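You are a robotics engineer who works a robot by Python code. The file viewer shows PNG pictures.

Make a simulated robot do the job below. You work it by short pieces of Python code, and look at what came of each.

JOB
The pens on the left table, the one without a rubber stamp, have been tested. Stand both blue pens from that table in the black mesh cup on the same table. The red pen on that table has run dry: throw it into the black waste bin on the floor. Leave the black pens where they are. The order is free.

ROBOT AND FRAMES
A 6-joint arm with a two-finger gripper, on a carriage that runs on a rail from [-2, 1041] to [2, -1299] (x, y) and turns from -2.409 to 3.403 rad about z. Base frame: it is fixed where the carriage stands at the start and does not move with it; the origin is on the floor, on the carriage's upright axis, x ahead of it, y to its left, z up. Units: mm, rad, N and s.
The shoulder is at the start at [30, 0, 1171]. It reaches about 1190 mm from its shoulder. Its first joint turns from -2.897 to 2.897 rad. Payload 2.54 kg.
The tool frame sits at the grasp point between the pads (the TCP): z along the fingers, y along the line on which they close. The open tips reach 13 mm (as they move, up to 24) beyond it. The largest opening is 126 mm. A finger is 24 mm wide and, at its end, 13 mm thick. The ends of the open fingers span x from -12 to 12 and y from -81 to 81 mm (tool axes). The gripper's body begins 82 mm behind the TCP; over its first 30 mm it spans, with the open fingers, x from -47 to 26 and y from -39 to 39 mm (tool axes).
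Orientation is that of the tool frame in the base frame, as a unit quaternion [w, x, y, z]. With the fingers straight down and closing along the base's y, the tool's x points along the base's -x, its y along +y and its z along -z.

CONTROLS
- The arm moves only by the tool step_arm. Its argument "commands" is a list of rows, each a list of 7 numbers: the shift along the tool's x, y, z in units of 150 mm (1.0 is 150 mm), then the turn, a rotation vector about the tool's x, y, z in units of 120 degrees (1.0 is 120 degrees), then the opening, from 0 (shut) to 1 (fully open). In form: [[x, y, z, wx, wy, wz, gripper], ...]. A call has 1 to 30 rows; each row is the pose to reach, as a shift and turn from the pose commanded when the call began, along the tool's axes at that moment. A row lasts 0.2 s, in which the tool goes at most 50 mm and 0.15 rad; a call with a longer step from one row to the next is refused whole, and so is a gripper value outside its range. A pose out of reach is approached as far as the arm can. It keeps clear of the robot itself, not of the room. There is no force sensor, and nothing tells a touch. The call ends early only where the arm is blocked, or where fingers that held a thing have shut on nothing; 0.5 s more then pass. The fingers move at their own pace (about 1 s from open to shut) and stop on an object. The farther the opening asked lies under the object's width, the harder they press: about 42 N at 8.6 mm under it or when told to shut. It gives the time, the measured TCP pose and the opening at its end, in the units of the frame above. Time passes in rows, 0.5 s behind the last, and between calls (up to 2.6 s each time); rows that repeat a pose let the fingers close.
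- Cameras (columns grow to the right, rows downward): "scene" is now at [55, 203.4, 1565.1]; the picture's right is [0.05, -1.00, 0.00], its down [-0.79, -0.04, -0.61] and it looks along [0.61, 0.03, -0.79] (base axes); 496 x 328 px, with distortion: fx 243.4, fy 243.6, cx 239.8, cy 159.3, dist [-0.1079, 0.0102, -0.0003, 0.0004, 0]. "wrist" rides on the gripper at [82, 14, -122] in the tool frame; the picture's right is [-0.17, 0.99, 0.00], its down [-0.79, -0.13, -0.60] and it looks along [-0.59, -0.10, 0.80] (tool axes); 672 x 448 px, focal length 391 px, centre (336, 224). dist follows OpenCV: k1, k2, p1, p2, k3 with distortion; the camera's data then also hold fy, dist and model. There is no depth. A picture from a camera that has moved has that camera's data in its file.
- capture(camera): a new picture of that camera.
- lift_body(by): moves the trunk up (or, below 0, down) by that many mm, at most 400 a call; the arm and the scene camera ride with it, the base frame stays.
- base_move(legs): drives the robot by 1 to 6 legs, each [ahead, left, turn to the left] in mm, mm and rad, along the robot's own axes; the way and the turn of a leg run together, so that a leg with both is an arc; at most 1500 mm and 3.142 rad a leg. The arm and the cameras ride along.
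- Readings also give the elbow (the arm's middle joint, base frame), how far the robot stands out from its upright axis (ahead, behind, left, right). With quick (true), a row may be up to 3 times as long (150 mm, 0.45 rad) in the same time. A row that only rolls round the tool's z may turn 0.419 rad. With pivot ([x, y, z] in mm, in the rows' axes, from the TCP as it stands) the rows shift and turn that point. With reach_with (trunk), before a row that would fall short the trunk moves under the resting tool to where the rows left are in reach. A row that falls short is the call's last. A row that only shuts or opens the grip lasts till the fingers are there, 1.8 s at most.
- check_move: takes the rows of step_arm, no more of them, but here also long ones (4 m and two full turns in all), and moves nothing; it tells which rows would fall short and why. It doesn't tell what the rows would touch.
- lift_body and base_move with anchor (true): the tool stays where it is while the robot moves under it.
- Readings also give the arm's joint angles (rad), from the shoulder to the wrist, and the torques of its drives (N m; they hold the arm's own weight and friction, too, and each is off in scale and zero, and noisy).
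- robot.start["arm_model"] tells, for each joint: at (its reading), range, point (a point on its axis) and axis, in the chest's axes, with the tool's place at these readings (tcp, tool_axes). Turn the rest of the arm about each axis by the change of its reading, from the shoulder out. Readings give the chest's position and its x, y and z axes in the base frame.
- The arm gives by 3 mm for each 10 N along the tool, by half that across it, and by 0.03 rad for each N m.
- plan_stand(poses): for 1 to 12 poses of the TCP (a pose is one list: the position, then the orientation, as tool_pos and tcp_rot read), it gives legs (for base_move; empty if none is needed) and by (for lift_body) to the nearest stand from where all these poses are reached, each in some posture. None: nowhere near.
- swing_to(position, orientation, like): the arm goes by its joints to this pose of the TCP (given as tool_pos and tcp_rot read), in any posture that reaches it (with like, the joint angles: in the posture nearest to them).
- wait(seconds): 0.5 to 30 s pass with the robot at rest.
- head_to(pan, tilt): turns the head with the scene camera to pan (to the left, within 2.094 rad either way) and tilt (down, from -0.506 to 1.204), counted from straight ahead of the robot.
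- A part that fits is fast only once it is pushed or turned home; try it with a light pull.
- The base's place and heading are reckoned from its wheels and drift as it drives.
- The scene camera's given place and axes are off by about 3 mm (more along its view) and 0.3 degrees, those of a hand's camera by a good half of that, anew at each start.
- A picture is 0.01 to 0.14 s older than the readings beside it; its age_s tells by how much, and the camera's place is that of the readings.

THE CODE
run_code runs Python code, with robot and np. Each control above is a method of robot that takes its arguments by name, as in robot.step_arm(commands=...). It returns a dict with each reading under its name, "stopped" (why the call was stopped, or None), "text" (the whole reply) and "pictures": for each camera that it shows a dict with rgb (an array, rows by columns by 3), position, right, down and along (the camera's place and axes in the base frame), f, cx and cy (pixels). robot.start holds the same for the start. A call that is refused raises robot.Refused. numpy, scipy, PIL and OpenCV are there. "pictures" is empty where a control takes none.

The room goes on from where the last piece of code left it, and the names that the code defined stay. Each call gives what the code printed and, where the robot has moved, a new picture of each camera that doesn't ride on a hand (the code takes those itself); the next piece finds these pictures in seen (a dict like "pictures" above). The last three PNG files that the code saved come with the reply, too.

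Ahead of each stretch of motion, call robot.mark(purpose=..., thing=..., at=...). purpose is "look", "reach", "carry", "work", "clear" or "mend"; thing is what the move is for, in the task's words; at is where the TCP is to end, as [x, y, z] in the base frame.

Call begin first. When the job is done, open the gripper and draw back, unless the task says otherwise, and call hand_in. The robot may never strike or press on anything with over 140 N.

Request:
begin()

```text
The code runs in /workdir/runs/start0.
clock: 0.0
tool_pos: [523.8, -243.6, 1108.7]
tcp_rot: [0.001, 0.0, 1.0, 0.0]
grip_width: 124.9
joint angles: [0.457, 0.284, 0.0, 2.236, 0.0, 1.571, -0.457]
joint torques: [1.92, -19.44, -0.68, -12.35, -0.09, 0.12, -0.23]
elbow: [143.6, -58.4, 1602.9]
trunk travel left (down, up): [-391.0, 99.0]
robot x, y, heading: [1.6, -0.4, -0.002]
stands out: [574.0, 238.0, 1271.0, 1529.0]
chest position: [-0.5, -0.7, 1171.3]
chest axes: [[1.0, 0.0, 0.0], [0.0, 1.0, 0.0], [0.0, 0.0, 1.0]]
head pan, tilt: [0.045, 0.908]
at 0 s; pictures: scene
```

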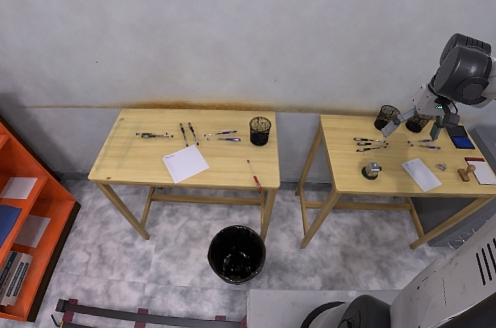

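```python
import cv2, json
from PIL import Image
s=robot.start
for k,v in s.items():
    if k!='pictures': print(k, v)
p=s['pictures']['scene']
print({k:v for k,v in p.items() if k!='rgb'})
im=p['rgb']
Image.fromarray(cv2.resize(im,None,fx=3,fy=3,interpolation=cv2.INTER_CUBIC)).save('a.png')
Image.fromarray(cv2.resize(im[95:205,80:295],None,fx=7,fy=7,interpolation=cv2.INTER_CUBIC)).save('b.png')
r=robot.capture(camera='wrist')
w=r['pictures']['wrist']
print({k:v for k,v in w.items() if k!='rgb'})
Image.fromarray(w['rgb']).save('c.png')
```

```text
stopped None
text clock: 0.0
tool_pos: [523.8, -243.6, 1108.7]
tcp_rot: [0.001, 0.0, 1.0, 0.0]
grip_width: 124.9
joint angles: [0.457, 0.284, 0.0, 2.236, 0.0, 1.571, -0.457]
joint torques: [1.92, -19.44, -0.68, -12.35, -0.09, 0.12, -0.23]
elbow: [143.6, -58.4, 1602.9]
trunk travel left (down, up): [-391.0, 99.0]
robot x, y, heading: [1.6, -0.4, -0.002]
stands out: [574.0, 238.0, 1271.0, 1529.0]
chest position: [-0.5, -0.7, 1171.3]
chest axes: [[1.0, 0.0, 0.0], [0.0, 1.0, 0.0], [0.0, 0.0, 1.0]]
head pan, tilt: [0.045, 0.908]
clock 0.0
tool_pos [523.8, -243.6, 1108.7]
tcp_rot [0.001, 0.0, 1.0, 0.0]
grip_width 124.9
joint angles [0.457, 0.284, 0.0, 2.236, 0.0, 1.571, -0.457]
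joint torques [1.92, -19.44, -0.68, -12.35, -0.09, 0.12, -0.23]
elbow [143.6, -58.4, 1602.9]
trunk travel left (down, up) [-391.0, 99.0]
robot x, y, heading [1.6, -0.4, -0.002]
stands out [574.0, 238.0, 1271.0, 1529.0]
chest position [-0.5, -0.7, 1171.3]
chest axes [[1.0, 0.0, 0.0], [0.0, 1.0, 0.0], [0.0, 0.0, 1.0]]
head pan, tilt [0.045, 0.908]
arm_model {'at': [0.45815, 0.28484, 0.0, 2.23594, 0.0, 1.5708, -0.45815], 'range': [[-2.86234, 2.86234], [-0.90757, 1.46608], [0.0, 0.0], [0.48869, 2.9147], [-2.86234, 2.86234], [-2.00713, 2.00713], [-3.00197, 3.00197]], 'point': [[30.0, 0.0, -178.0], [30.0, 0.0, 0.0], [63.8, -16.7, 128.8], [142.7, -55.6, 429.2], [434.0, -199.2, 174.4], [523.7, -243.4, 174.4], [523.7, -243.4, 109.4]], 'axis': [[0.0, 0.0, -1.0], [0.0, 0.0, 0.0], [0.0, 0.0, 0.0], [0.0, 0.0, 0.0], [0.8969, -0.4422, 0.0], [0.4422, 0.8969, 0.0], [0.0, 0.0, -1.0]], 'slides': [False, False, False, False, False, False, False], 'tcp': [523.7, -243.4, -61.3], 'tool_axes': [[-1.0, 0.0, 0.0], [0.0, 1.0, 0.0], [0.0, 0.0, -1.0]]}
{'position': array([  55. ,  203.4, 1565.1]), 'right': array([ 0.0456, -0.999 ,  0.    ]), 'down': array([-0.7877, -0.0359, -0.615 ]), 'along': array([ 0.6143,  0.028 , -0.7885]), 'f': 243.4, 'cx': 239.8, 'cy': 159.3, 'fy': 243.6, 'dist': array([-0.1079,  0.0102, -0.0003,  0.0004,  0.    ]), 'model': 'radial', 'age_s': 0.034}
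{'position': array([ 441.1, -230.3, 1231.4]), 'right': array([0.1652, 0.9863, 0.0022]), 'down': array([ 0.7912, -0.1337,  0.5968]), 'along': array([ 0.5889, -0.0968, -0.8023]), 'f': 391.2, 'cx': 336.0, 'cy': 224.0, 'age_s': 0.052}
at 0 s; pictures: a.png, b.png, c.png
```

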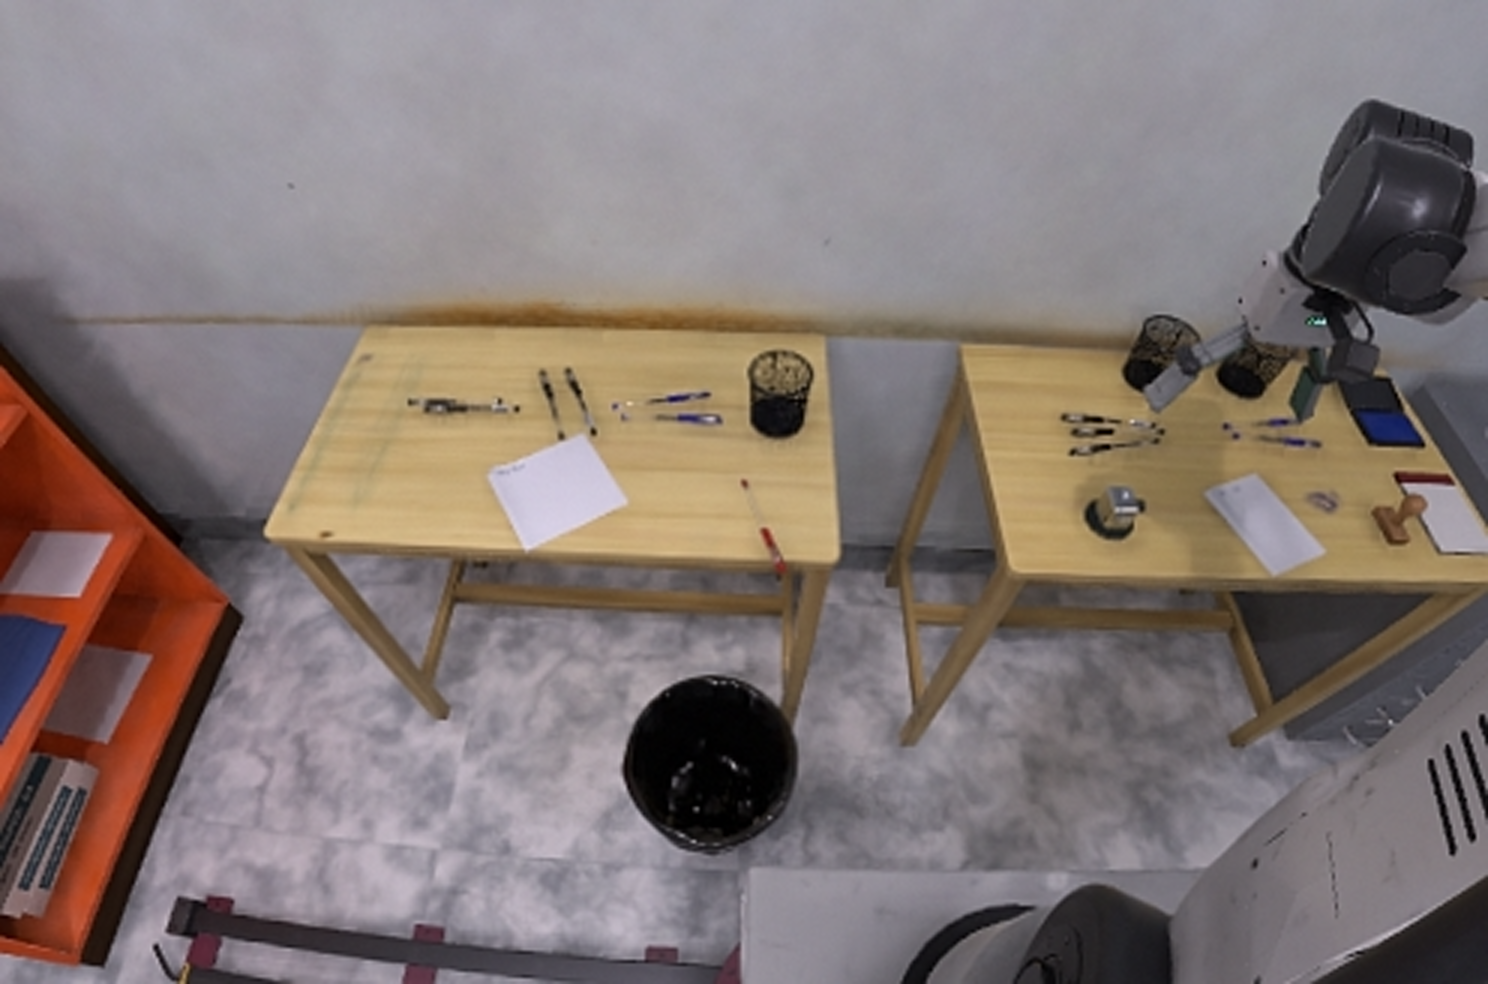

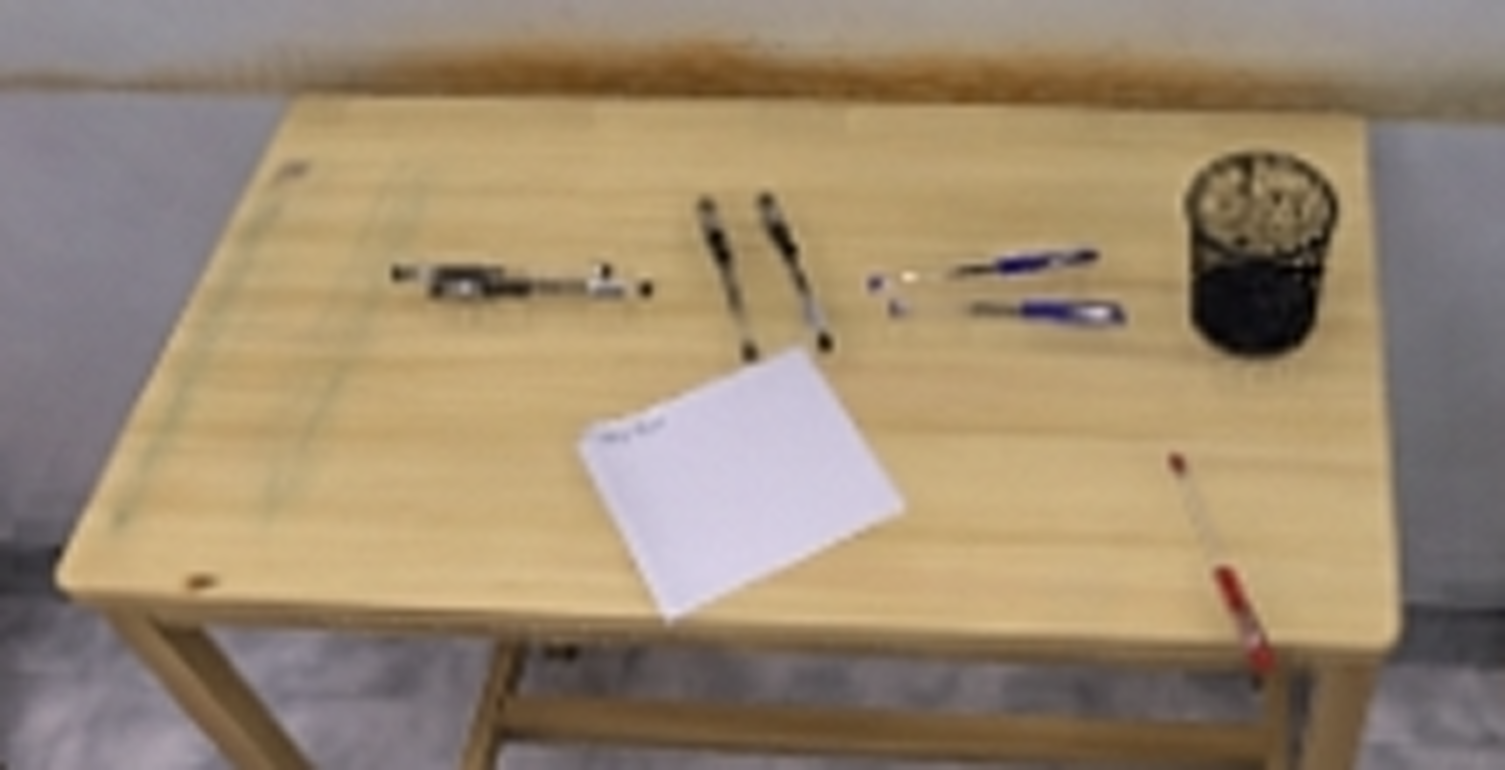

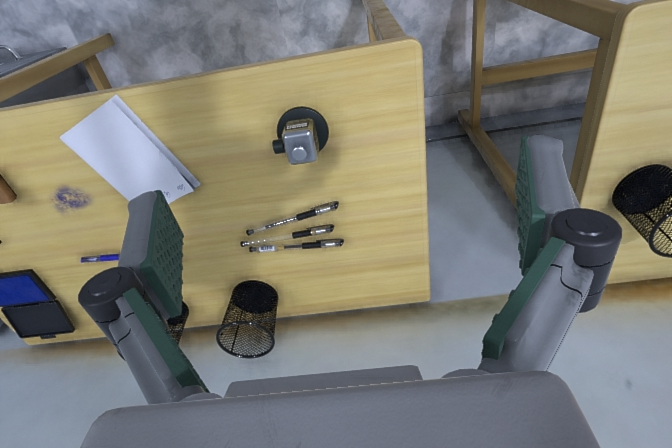

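```python
from scipy.spatial.transform import Rotation as Rot, Slerp
S0=p; W0=w
def ray(c,u,v):
    if 'dist' in c and c['dist'] is not None:
        K=np.array([[c['f'],0,c['cx']],[0,c.get('fy',c['f']),c['cy']],[0,0,1.]])
        x,y=cv2.undistortPointsIter(np.array([[[u,v]]],float),K,np.array(c['dist'],float),None,None,(cv2.TERM_CRITERIA_COUNT|cv2.TERM_CRITERIA_EPS,100,1e-9))[0,0]
    else:
        x,y=(u-c['cx'])/c['f'],(v-c['cy'])/c['f']
    d=np.array(c['along'])+x*np.array(c['right'])+y*np.array(c['down'])
    return np.array(c['position'],float),d/np.linalg.norm(d)
def onz(c,u,v,z):
    o,d=ray(c,u,v); return o+d*(z-o[2])/d[2]
def proj(c,P):
    P=np.atleast_2d(np.array(P,float))-c['position']
    q=np.stack([P@c['right'],P@c['down'],P@c['along']],1)
    if 'dist' in c:
        K=np.array([[c['f'],0,c['cx']],[0,c.get('fy',c['f']),c['cy']],[0,0,1.]])
        return cv2.projectPoints(q,np.zeros(3),np.zeros(3),K,np.array(c['dist'],float))[0][:,0]
    return np.stack([c['cx']+c['f']*q[:,0]/q[:,2],c['cy']+c['f']*q[:,1]/q[:,2]],1)
def tri(*obs):
    A=np.zeros((3,3));b=np.zeros(3);rs=[]
    for c,u,v in obs:
        o,d=ray(c,u,v);M=np.eye(3)-np.outer(d,d);A+=M;b+=M@o;rs.append((o,M))
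    P=np.linalg.solve(A,b)
    return P,[round(float(np.linalg.norm(M@(P-o))),1) for o,M in rs]
def crop(c,x0,y0,x1,y1,k,name,grid=10):
    im=cv2.resize(c['rgb'][y0:y1,x0:x1],None,fx=k,fy=k,interpolation=cv2.INTER_CUBIC).copy()
    if grid:
        for x in range((x0//grid+1)*grid,x1,grid):
            X=int((x-x0+.5)*k); cv2.line(im,(X,0),(X,8),(255,0,0),1); cv2.putText(im,str(x),(X-12,20),0,.4,(255,0,0),1)
        for y in range((y0//grid+1)*grid,y1,grid):
            Y=int((y-y0+.5)*k); cv2.line(im,(0,Y),(8,Y),(255,0,0),1); cv2.putText(im,str(y),(10,Y+4),0,.4,(255,0,0),1)
    Image.fromarray(im).save(name)
np.set_printoptions(precision=1,suppress=True)
crop(S0,310,95,460,205,9,'a.png')
crop(W0,40,20,440,370,3,'b.png',20)
```

```text
at 0 s; pictures: a.png, b.png
```

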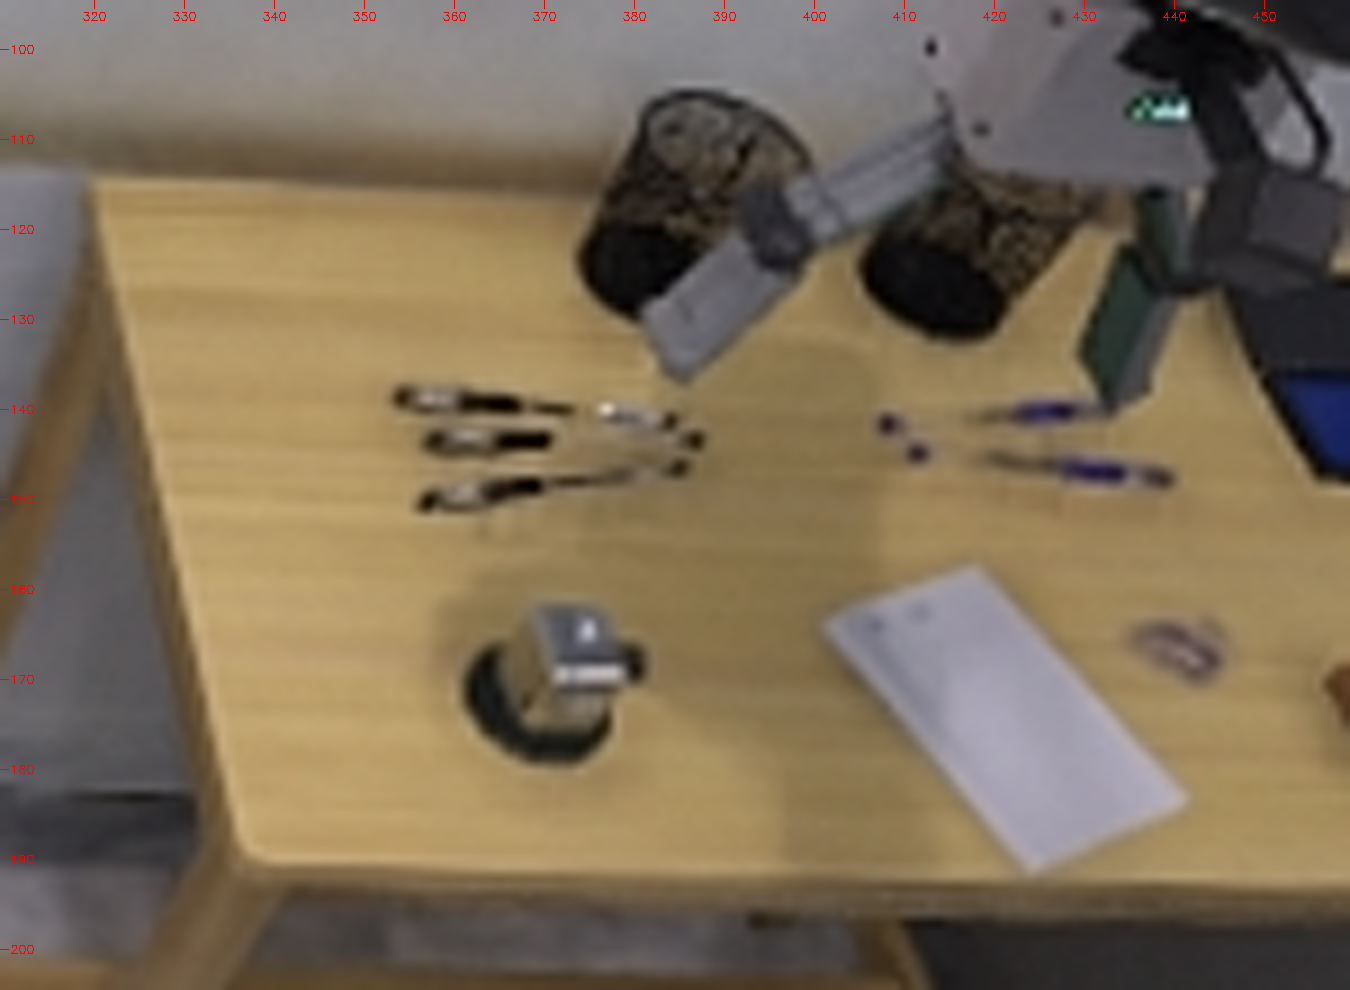

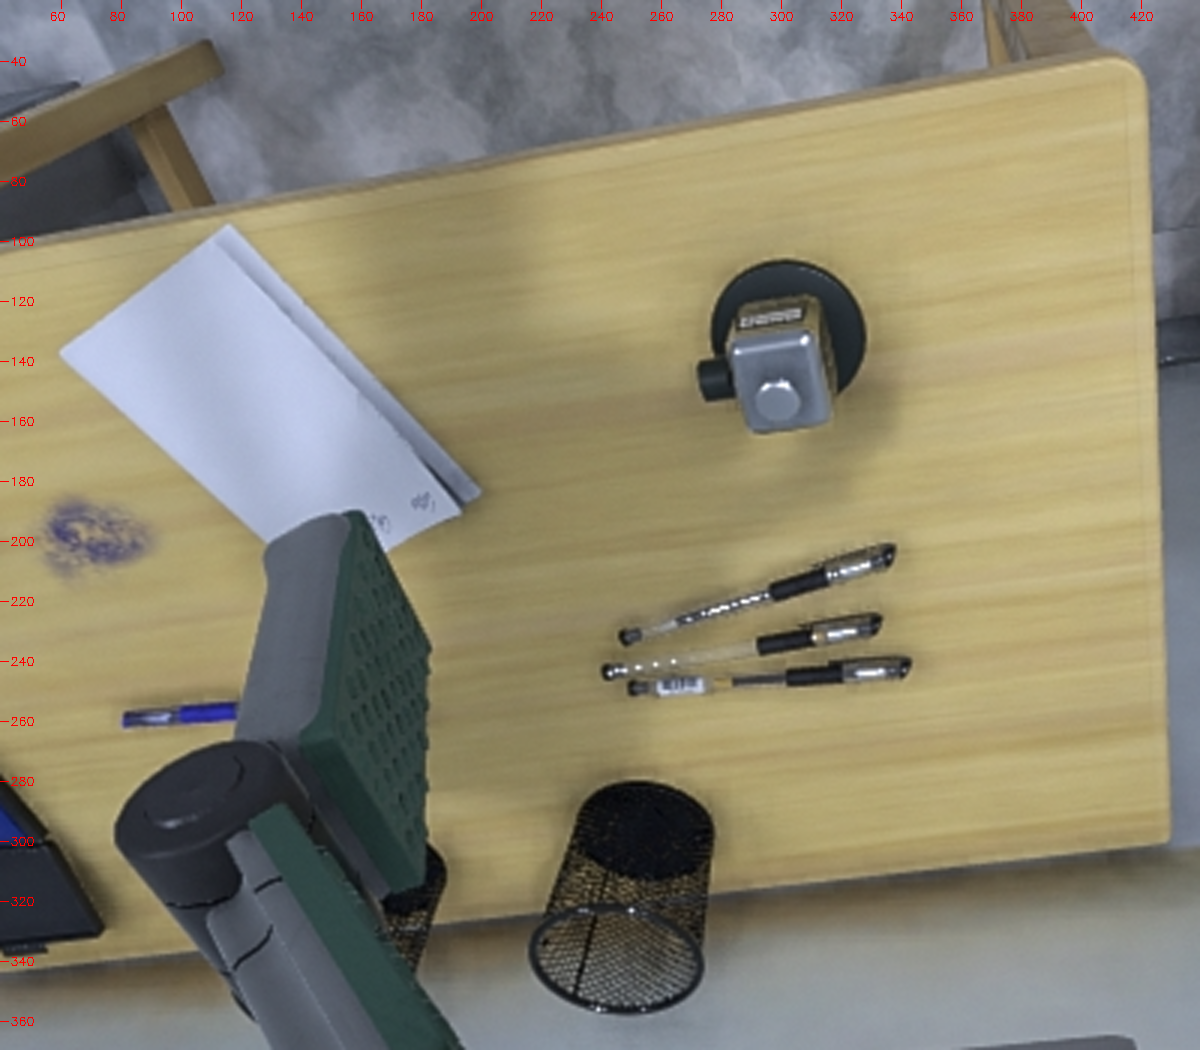

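```python
for n,a,b in [('pen end1',(385,146.3),(249.5,231.5)),('pen end2',(386.5,143.3),(242.5,243.3)),('pen3',(384,141.2),(251.5,248.7)),('paper',(441.5,183.2),(59.5,137)),('corner back',(320,114.3),(429.5,301)),('ink',(440.5,166.7),(70,198)),('cup L',(259,137.8),(641,186))]:
    print(n,tri((S0,*a),(W0,*b)))
crop(S0,195,105,290,200,12,'a.png',5)
crop(W0,540,0,672,300,4,'b.png',20)
crop(S0,195,215,285,295,10,'c.png',5)
```

```text
pen end1 (array([ 766.1, -410.5,  781.1]), [1.8, 1.8])
pen end2 (array([ 793.4, -431.6,  771.4]), [2.0, 2.0])
pen3 (array([ 801.2, -419.2,  776.9]), [1.5, 1.5])
paper (array([ 585.9, -608.3,  771.3]), [2.3, 2.3])
corner back (array([ 979.5, -153.1,  763. ]), [1.1, 1.1])
ink (array([ 671.3, -644.7,  772.6]), [1.5, 1.5])
cup L (array([800.7, 150.3, 759.9]), [6.2, 6.2])
at 0 s; pictures: a.png, b.png, c.png
```

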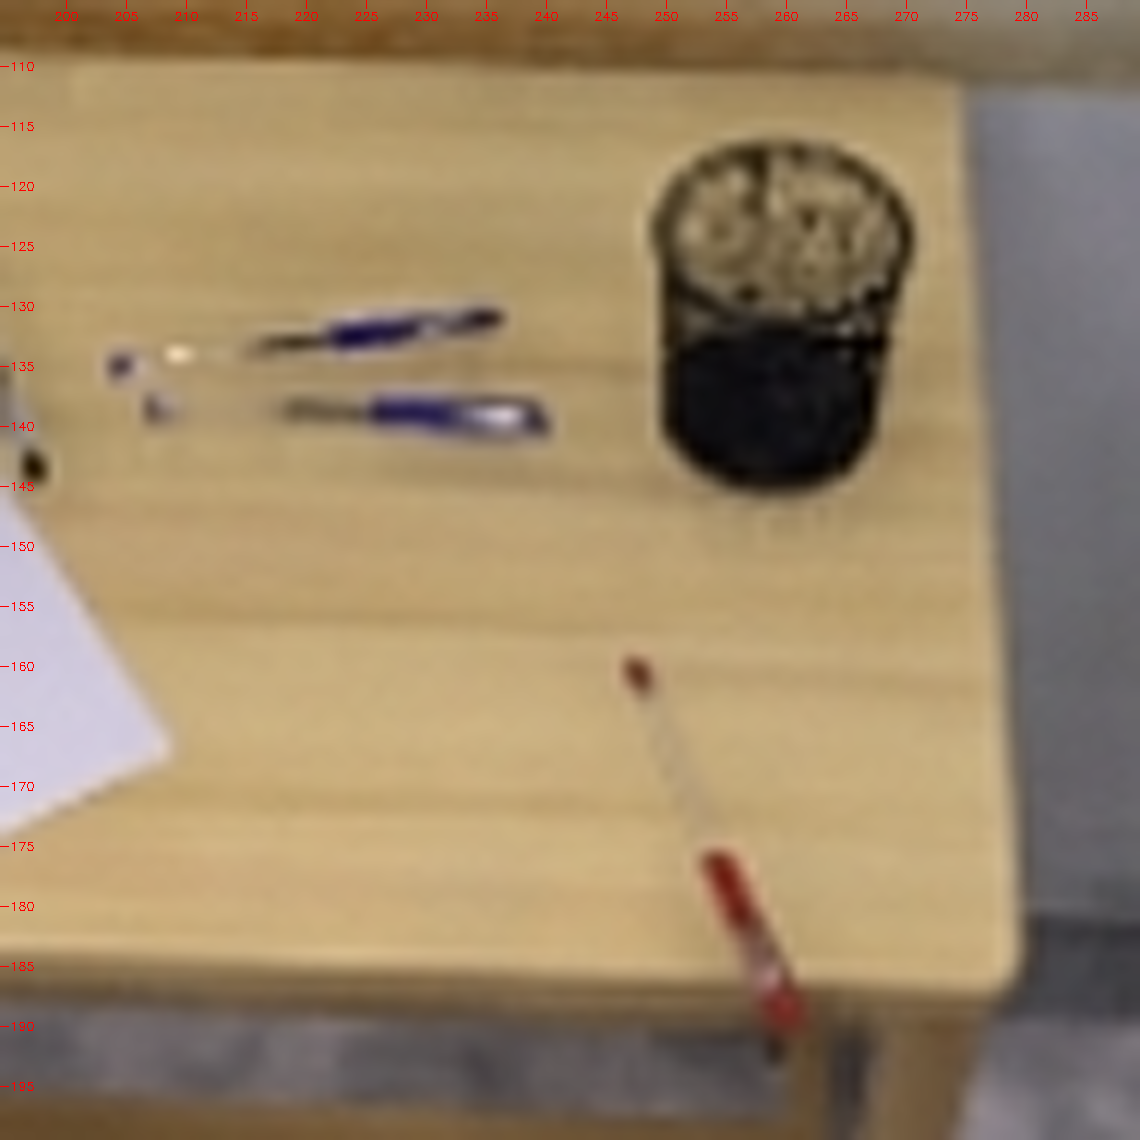

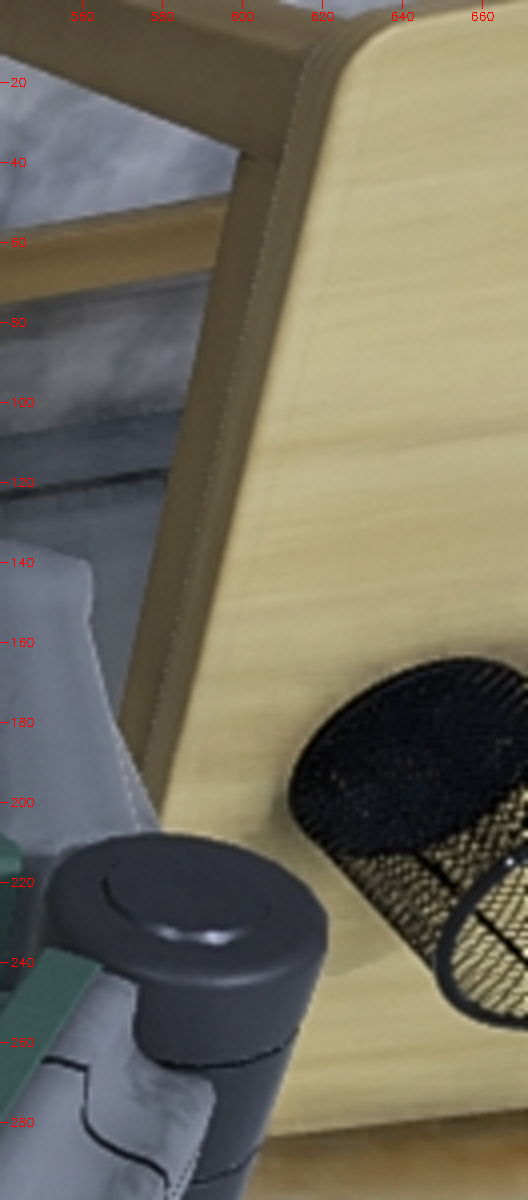

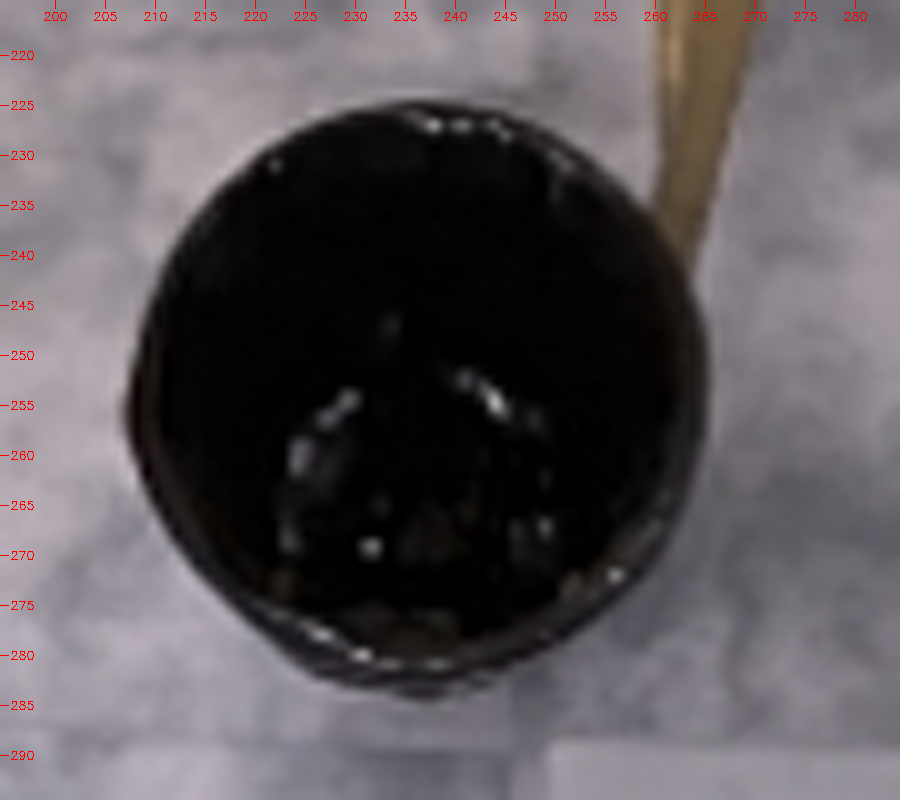

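```python
print('corner',tri((S0,278.5,186),(W0,629,11)))
print('cup',tri((S0,258.6,138.5),(W0,645,189)))
for zt in (750,770):
    print(zt)
    for n,uv in dict(b1t=(204.3,135),b1c=(236.3,130.8),b2t=(207,138.7),b2c=(240.3,139.5),rt=(247.3,159.5),rc=(260.3,190.5),k1=(197.3,143.5),edge=(260,186.3),back=(260,110.5),cup=(258.6,138.5)).items():
        print(n,onz(S0,*uv,zt+5))
    for h in (90,100,110): print('rim',h,onz(S0,259.7,123.7,zt+h),onz(S0,249,124,zt+h)-onz(S0,270.5,124.5,zt+h))
for z in (0,250,300,350):
    print(z,[onz(S0,*uv,z) for uv in [(236,225),(236,282),(207.5,254),(265,254)]])
```

```text
corner (array([561.9,  74.6, 752.2]), [0.9, 0.9])
cup (array([800.2, 152.8, 761.8]), [2.0, 2.0])
750
b1t [820.  401.6 755. ]
b1c [853.2 256.1 755. ]
b2t [797.5 386.1 755. ]
b2c [799.3 235.1 755. ]
rt [686.5 200.5 755. ]
rc [537.8 146.5 755. ]
k1 [766.7 425.8 755. ]
edge [556.7 147.6 755. ]
back [1001.6  144.8  755. ]
cup [809.2 152.6 755. ]
rim 90 [816.6 152.9 840. ] [-1.4 91.8  0. ]
rim 100 [806.1 153.6 850. ] [-1.4 90.6  0. ]
rim 110 [795.5 154.3 860. ] [-1.4 89.3  0. ]
770
b1t [801.1 396.7 775. ]
b1c [833.5 254.8 775. ]
b2t [779.2 381.6 775. ]
b2c [780.9 234.3 775. ]
rt [670.9 200.6 775. ]
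rc [525.9 147.9 775. ]
k1 [749.2 420.3 775. ]
edge [544.3 148.9 775. ]
back [978.2 146.3 775. ]
cup [790.6 153.8 775. ]
rim 90 [795.5 154.3 860. ] [-1.4 89.3  0. ]
rim 100 [785. 155. 870.] [-1.4 88.   0. ]
rim 110 [774.5 155.7 880. ] [-1.4 86.8  0. ]
0 [array([709. , 259.1,   0. ]), array([344.8, 239.5,   0. ]), array([503.7, 429.3,   0. ]), array([521. ,  64.7,   0. ])]
250 [array([604.5, 250.2, 250. ]), array([298.5, 233.7, 250. ]), array([432. , 393.2, 250. ]), array([446.5,  86.8, 250. ])]
300 [array([583.6, 248.4, 300. ]), array([289.2, 232.6, 300. ]), array([417.7, 386. , 300. ]), array([431.6,  91.3, 300. ])]
350 [array([562.8, 246.6, 350. ]), array([280. , 231.4, 350. ]), array([403.4, 378.8, 350. ]), array([416.8,  95.7, 350. ])]
at 0 s; pictures: none, as the robot has not moved
```

```python
def q2R(q): return Rot.from_quat([q[1],q[2],q[3],q[0]])
def R2q(R): x,y,z,w=R.as_quat(); return [w,x,y,z]
Rdown=Rot.from_matrix(np.diag([-1.,1,-1]))
def Ry(deg): return Rot.from_euler('z',deg,degrees=True)*Rdown
cmd=dict(p=np.array([523.6,-243.6,1109.3]),R=Rdown,g=1.0)
def row(p,R,g,ref=None):
    ref=ref or cmd
    return list(ref['R'].inv().apply(np.array(p)-ref['p'])/150)+list((ref['R'].inv()*R).as_rotvec()/np.radians(120))+[float(np.clip(g,0,1))]
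def path(wps,v=42,w=0.125,blend=0.35,ease=True,start=None,nmin=2):
    # wps: (p,R,g); a smooth path through the waypoints, corners rounded
    st=start or cmd
    P=[st['p']]+[np.array(a[0],float) for a in wps];Rs=[st['R']]+[a[1] for a in wps];G=[st['g']]+[a[2] for a in wps]
    T=[0]
    for i in range(1,len(P)):
        T.append(T[-1]+max(np.linalg.norm(P[i]-P[i-1])/v,(Rs[i-1].inv()*Rs[i]).magnitude()/w,1e-3))
    T=np.array(T);P=np.array(P);sl=Slerp(T,Rot.concatenate(Rs))
    def lin(t): return np.array([np.interp(t,T,P[:,k]) for k in range(3)]),sl(np.clip(t,0,T[-1])),np.interp(t,T,G)
    def at(t):
        for i in range(1,len(T)-1):
            b=blend*min(T[i]-T[i-1],T[i+1]-T[i])
            if abs(t-T[i])<b:
                u=(t-T[i]+b)/(2*b);A=lin(T[i]-b);B=lin(T[i]);C=lin(T[i]+b);ws=[(1-u)**2,2*u*(1-u),u*u]
                return ws[0]*A[0]+ws[1]*B[0]+ws[2]*C[0],Rot.concatenate([A[1],B[1],C[1]]).mean(ws),lin(t)[2]
        return lin(t)
    n=max(nmin,int(np.ceil(T[-1]+(1.2 if ease else 0))))
    sp=np.ones(n)
    if ease and n>=3: sp[0]=.5;sp[-1]=.4
    ts=np.cumsum(sp)/sp.sum()*T[-1]
    return [at(t) for t in ts]
def show(r):
    print({k:r[k] for k in ('stopped','clock','tool_pos','tcp_rot','grip_width','joint angles','joint torques','chest position') if k in r})
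def run(poses):
    r=robot.step_arm(commands=[row(*a) for a in poses])
    if r['stopped'] is None:
        cmd.update(p=np.array(poses[-1][0],float),R=poses[-1][1],g=poses[-1][2])
    else:
        print(r['text']); cmd.update(p=np.array(r['tool_pos']),R=q2R(r['tcp_rot']),g=poses[-1][2])
    show(r); print('err',np.array(r['tool_pos'])-cmd['p'],np.degrees((q2R(r['tcp_rot'])*cmd['R'].inv()).as_rotvec()))
    return r
def wcam(p,R):
    R0=q2R(robot.start['tcp_rot']);D=R*R0.inv()
    return dict(position=np.array(p)+D.apply(W0['position']-np.array(robot.start['tool_pos'])),right=D.apply(W0['right']),down=D.apply(W0['down']),along=D.apply(W0['along']),f=W0['f'],cx=336,cy=224)
pts=[(536,147,757),(685,200,757),(805,153,852),(805,153,752),(795,385,757),(796,235,757),(817,401,757),(850,256,757)]
for h in [(575,160,900),(570,150,930)]:
    print(proj(wcam(h,Ry(19.7)),pts).round().tolist())
Rx=lambda d:Rot.from_euler('x',d,degrees=True)
print(robot.check_move(commands=[row((575,160,900),Ry(20),1),row((610,174,778),Ry(20),.3),row((590,180,850),Ry(20),.3),row((420,238,830),Ry(20),.3),row((420,238,550),Ry(20),.3),row((420,238,480),Ry(20),.3),row((420,238,420),Ry(20),.3),row((420,238,360),Ry(20),.3)])['text'])
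for yaw in (90,-90):
    print(yaw,robot.check_move(commands=[row((796,280,900),Ry(yaw),1),row((796,280,778),Ry(yaw),.3),row((796,280,900),Ry(yaw),.3),row((803,170,1000),Rx(-75)*Ry(yaw),.3),row((803,160,880),Rx(-75)*Ry(yaw),.3)])['text'])
    print(yaw,'B',robot.check_move(commands=[row((796,340,900),Ry(yaw),1),row((796,340,778),Ry(yaw),.3),row((796,340,900),Ry(yaw),.3),row((803,150,1000),Rx(75)*Ry(yaw),.3),row((803,150,880),Rx(75)*Ry(yaw),.3)])['text'])
```

```text
[[326.0, 21.0], [359.0, 226.0], [278.0, 402.0], [290.0, 309.0], [508.0, 332.0], [370.0, 316.0], [513.0, 346.0], [377.0, 350.0]]
[[340.0, 24.0], [367.0, 212.0], [293.0, 374.0], [301.0, 292.0], [505.0, 314.0], [376.0, 299.0], [509.0, 328.0], [382.0, 332.0]]
would fall short: row 4, 5, 6, 7, 8 (row 4: joint 3 at its end (1 is at the shoulder); short by 90.0 mm and 0.0 rad; no clear posture reaches the last pose from here; with reach_with the robot looks for a place from which the rows are in reach)
90 would fall short: row 5 (row 5: joint 2, 5 at its end (1 is at the shoulder); short by 16.0 mm and 0.017 rad; the last pose is in reach with the trunk moved by -50.0 mm; with reach_with the robot looks for a place from which the rows are in reach)
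90 B every row is in reach
-90 would fall short: row 5 (row 5: joint 2, 5 at its end (1 is at the shoulder); short by 16.0 mm and 0.017 rad; the last pose is in reach with the trunk moved by -50.0 mm; with reach_with the robot looks for a place from which the rows are in reach)
-90 B every row is in reach
at 0 s; pictures: scene
```

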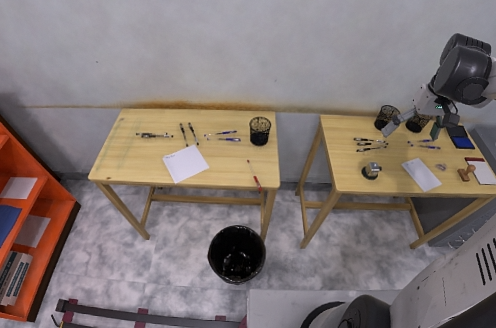

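```python
robot.mark(purpose='reach',thing='red pen',at=[610,174,778])
r=run(path([((578,158,920),Ry(19.7),0.8)]))
W1=robot.capture(camera='wrist')['pictures']['wrist'];r1=r
print({k:v for k,v in W1.items() if k!='rgb'})
crop(W1,0,0,672,448,2,'a.png',40)
```

```text
{'stopped': None, 'clock': 3.0, 'tool_pos': [577.1, 157.7, 920.5], 'tcp_rot': [0.0, -0.171, 0.985, 0.001], 'grip_width': 100.6, 'joint angles': [-0.281, 0.67, 0.0, 2.66, 0.0, 1.571, -0.063], 'joint torques': [1.95, -25.17, -0.84, -7.65, 0.14, -0.02, -0.2], 'chest position': [-0.5, -0.8, 1171.3]}
err [-0.9 -0.3  0.5] [ 0.1  0.  -0. ]
{'position': array([ 494.3,  142. , 1041. ]), 'right': array([-0.2,  1. ,  0. ]), 'down': array([0.8, 0.1, 0.6]), 'along': array([ 0.6,  0.1, -0.8]), 'f': 391.2, 'cx': 336.0, 'cy': 224.0, 'age_s': 0.022}
at 3 s; pictures: scene, a.png
```

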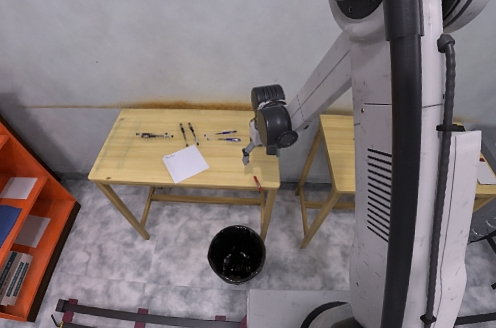

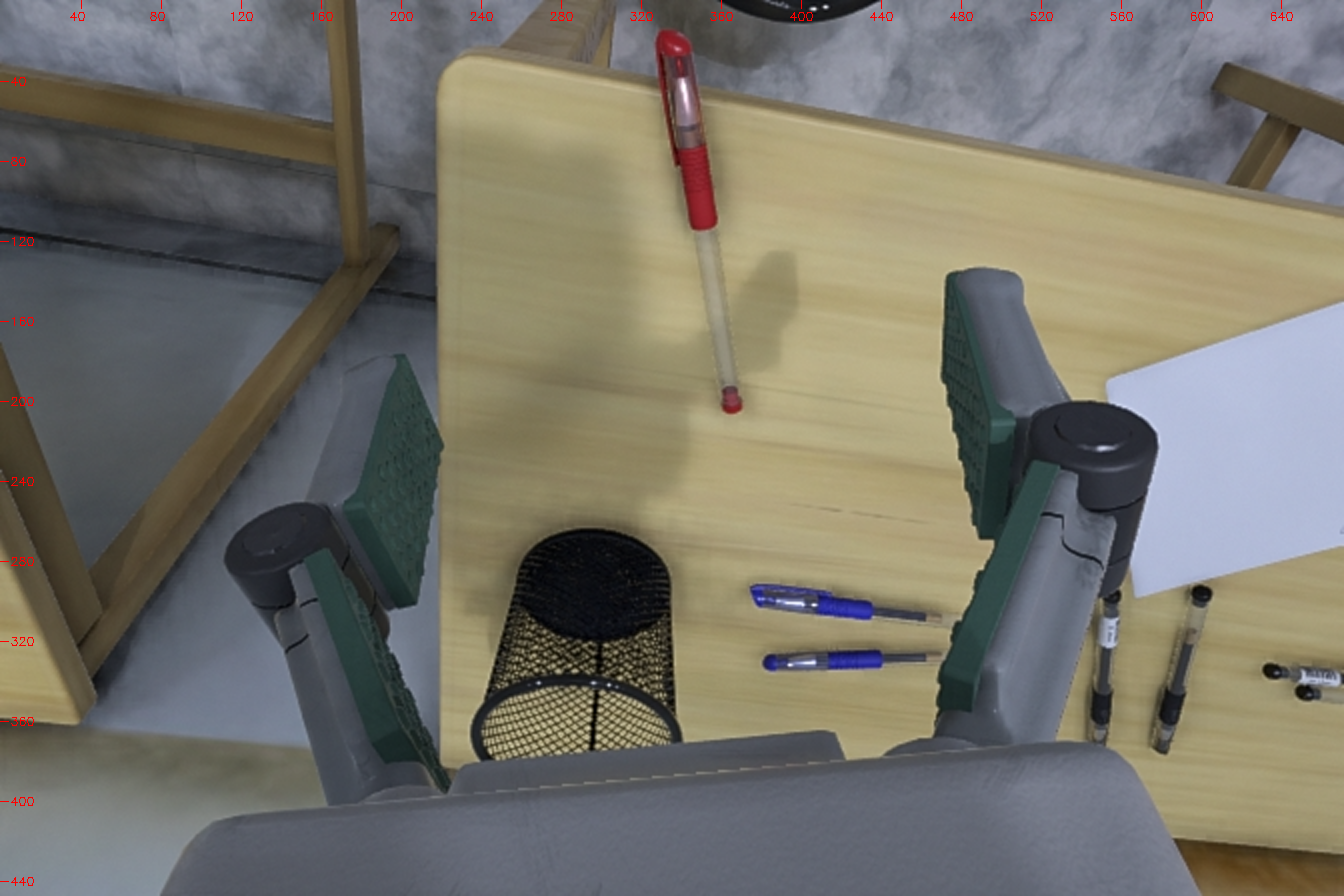

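```python
S1=seen['scene']
for n,a,b in [('red tail',(247.5,160.5),(365.5,200.5)),('red cap',(259.8,188.8),(336.5,21.5)),('red grip end',(253.7,175.5),(351.5,113)),('paper',(209,167.3),(552.5,189.5)),('paper2',(194.3,144),(568,298)),('b2 cap',(240.3,139.5),(375,298)),('b1 cap',(236.5,130.8),(381,331)),('b2 grip',(225.3,138.8),(436,305)),('b1 grip',(222,132.7),(441,329)),('k',(186.7,145),(600.5,297))]:
    print(n,tri((S0,*a),(W1,*b)),onz(W1,*b,757))
print('corner',tri((W0,629,11),(W1,225,33)))
print('cupbase',tri((W0,645,189),(W1,296.5,292)))
crop(W1,300,0,420,220,5,'a.png',10)
crop(W1,220,250,490,400,5,'b.png',10)
crop(W1,150,120,540,320,4,'c.png',10)
```

```text
red tail (array([667.8, 198.7, 769.6]), [1.9, 1.9]) [673.8 200.2 757. ]
red cap (array([538.8, 149.9, 766.1]), [0.8, 0.8]) [540.5 151.  757. ]
red grip end (array([594.4, 172.3, 771.5]), [1.2, 1.2]) [599.2 172.8 757. ]
paper (array([637.4, 356.7, 755.1]), [1.0, 1.0]) [635.4 354.6 757. ]
paper2 (array([758.2, 437.6, 758.3]), [1.6, 1.6]) [757.2 437.9 757. ]
b2 cap (array([791.4, 235.5, 760.5]), [2.1, 2.1]) [792.2 236.9 757. ]
b1 cap (array([849.3, 256.2, 755.8]), [2.5, 2.5]) [844.3 256.3 757. ]
b2 grip (array([792.6, 302.8, 759.7]), [2.7, 2.7]) [791.6 303.9 757. ]
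b1 grip (array([830.6, 321.4, 759.1]), [2.6, 2.6]) [829.2 322.5 757. ]
k (array([750.8, 470.5, 758.4]), [1.6, 1.6]) [749.9 471.  757. ]
corner (array([562.3,  77.2, 747.2]), [0.0, 0.0])
cupbase (array([800.1, 154.6, 756.4]), [1.5, 1.5])
at 3 s; pictures: a.png, b.png, c.png
```

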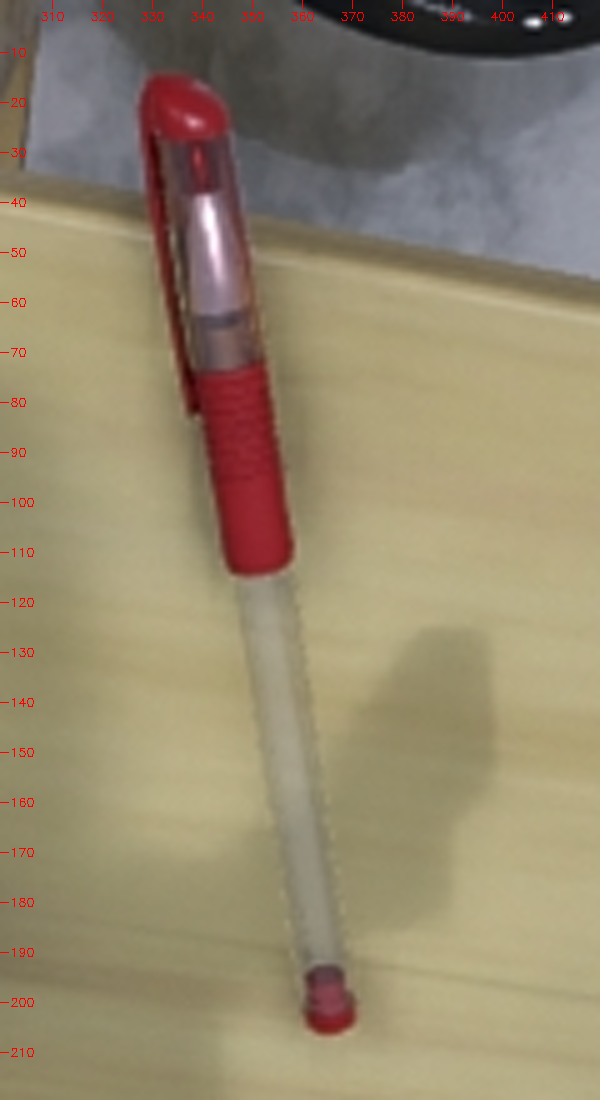

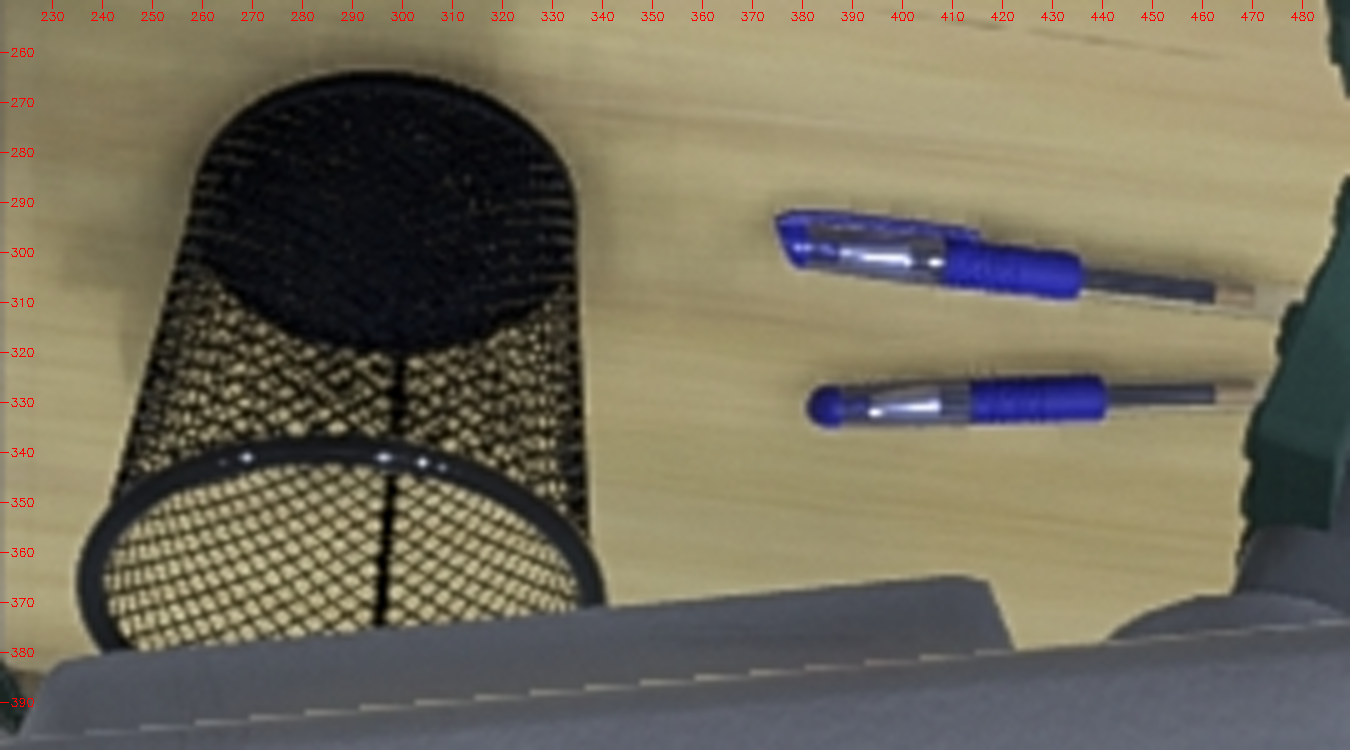

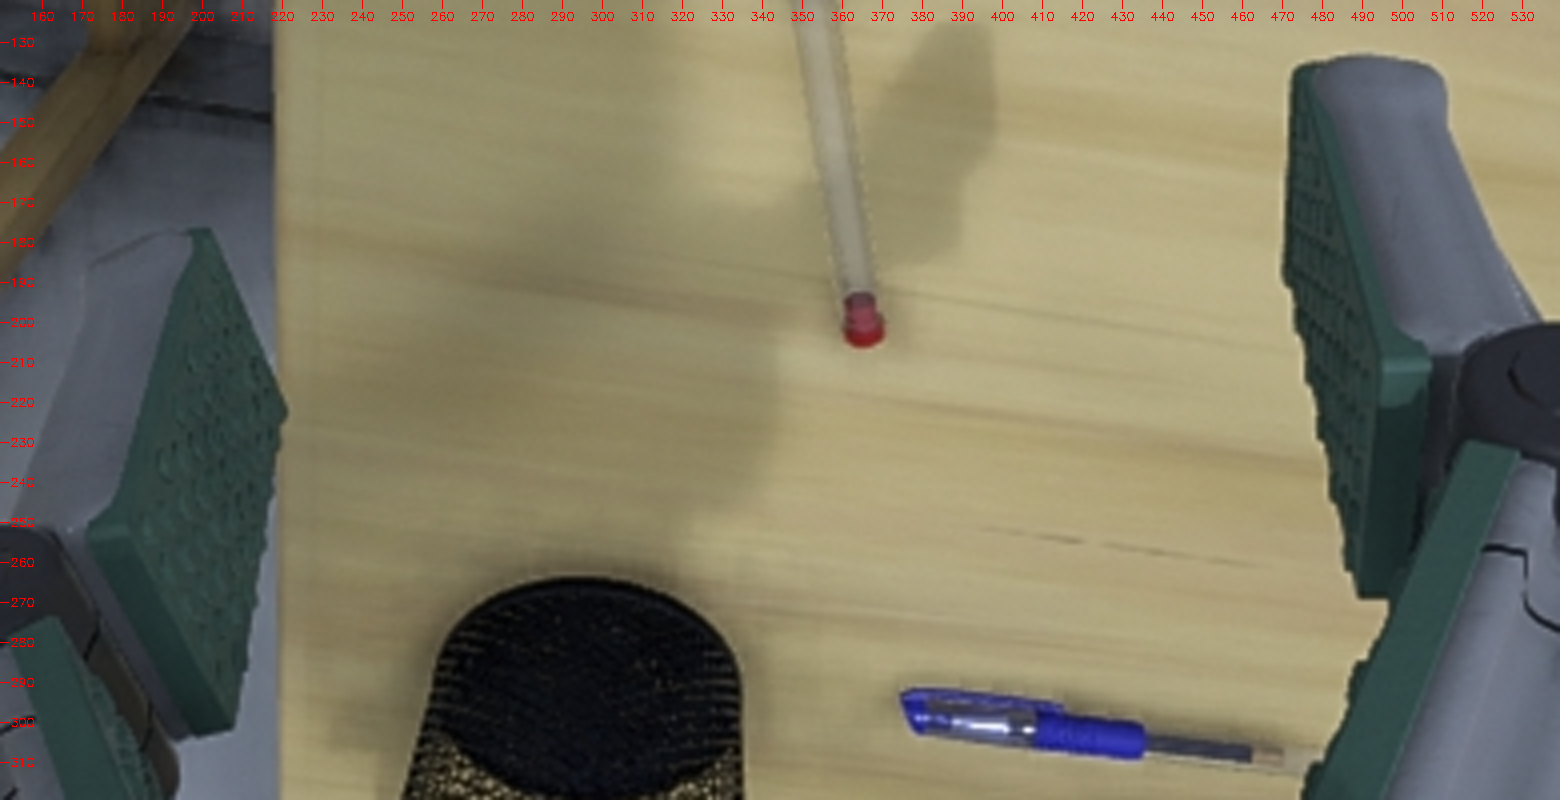

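```python
robot.mark(purpose='reach',thing='red pen',at=[595,171,779])
r2=run(path([((595,171,818),Ry(20.3),0.27)],v=30))
W2=robot.capture(camera='wrist')['pictures']['wrist']
crop(W2,0,0,672,448,2,'a.png',40)
crop(W2,250,0,450,330,4,'b.png',10)
```

```text
{'stopped': None, 'clock': 4.4, 'tool_pos': [595.8, 170.8, 818.2], 'tcp_rot': [0.002, -0.175, 0.985, 0.001], 'grip_width': 32.6, 'joint angles': [-0.291, 0.916, 0.0, 2.808, 0.0, 1.567, -0.061], 'joint torques': [2.7, -29.14, -0.93, -5.14, 0.12, 0.2, -0.25], 'chest position': [-0.4, -0.7, 1171.3]}
err [ 0.8 -0.2  0.2] [ 0.2 -0.2 -0.2]
at 4 s; pictures: scene, a.png, b.png
```

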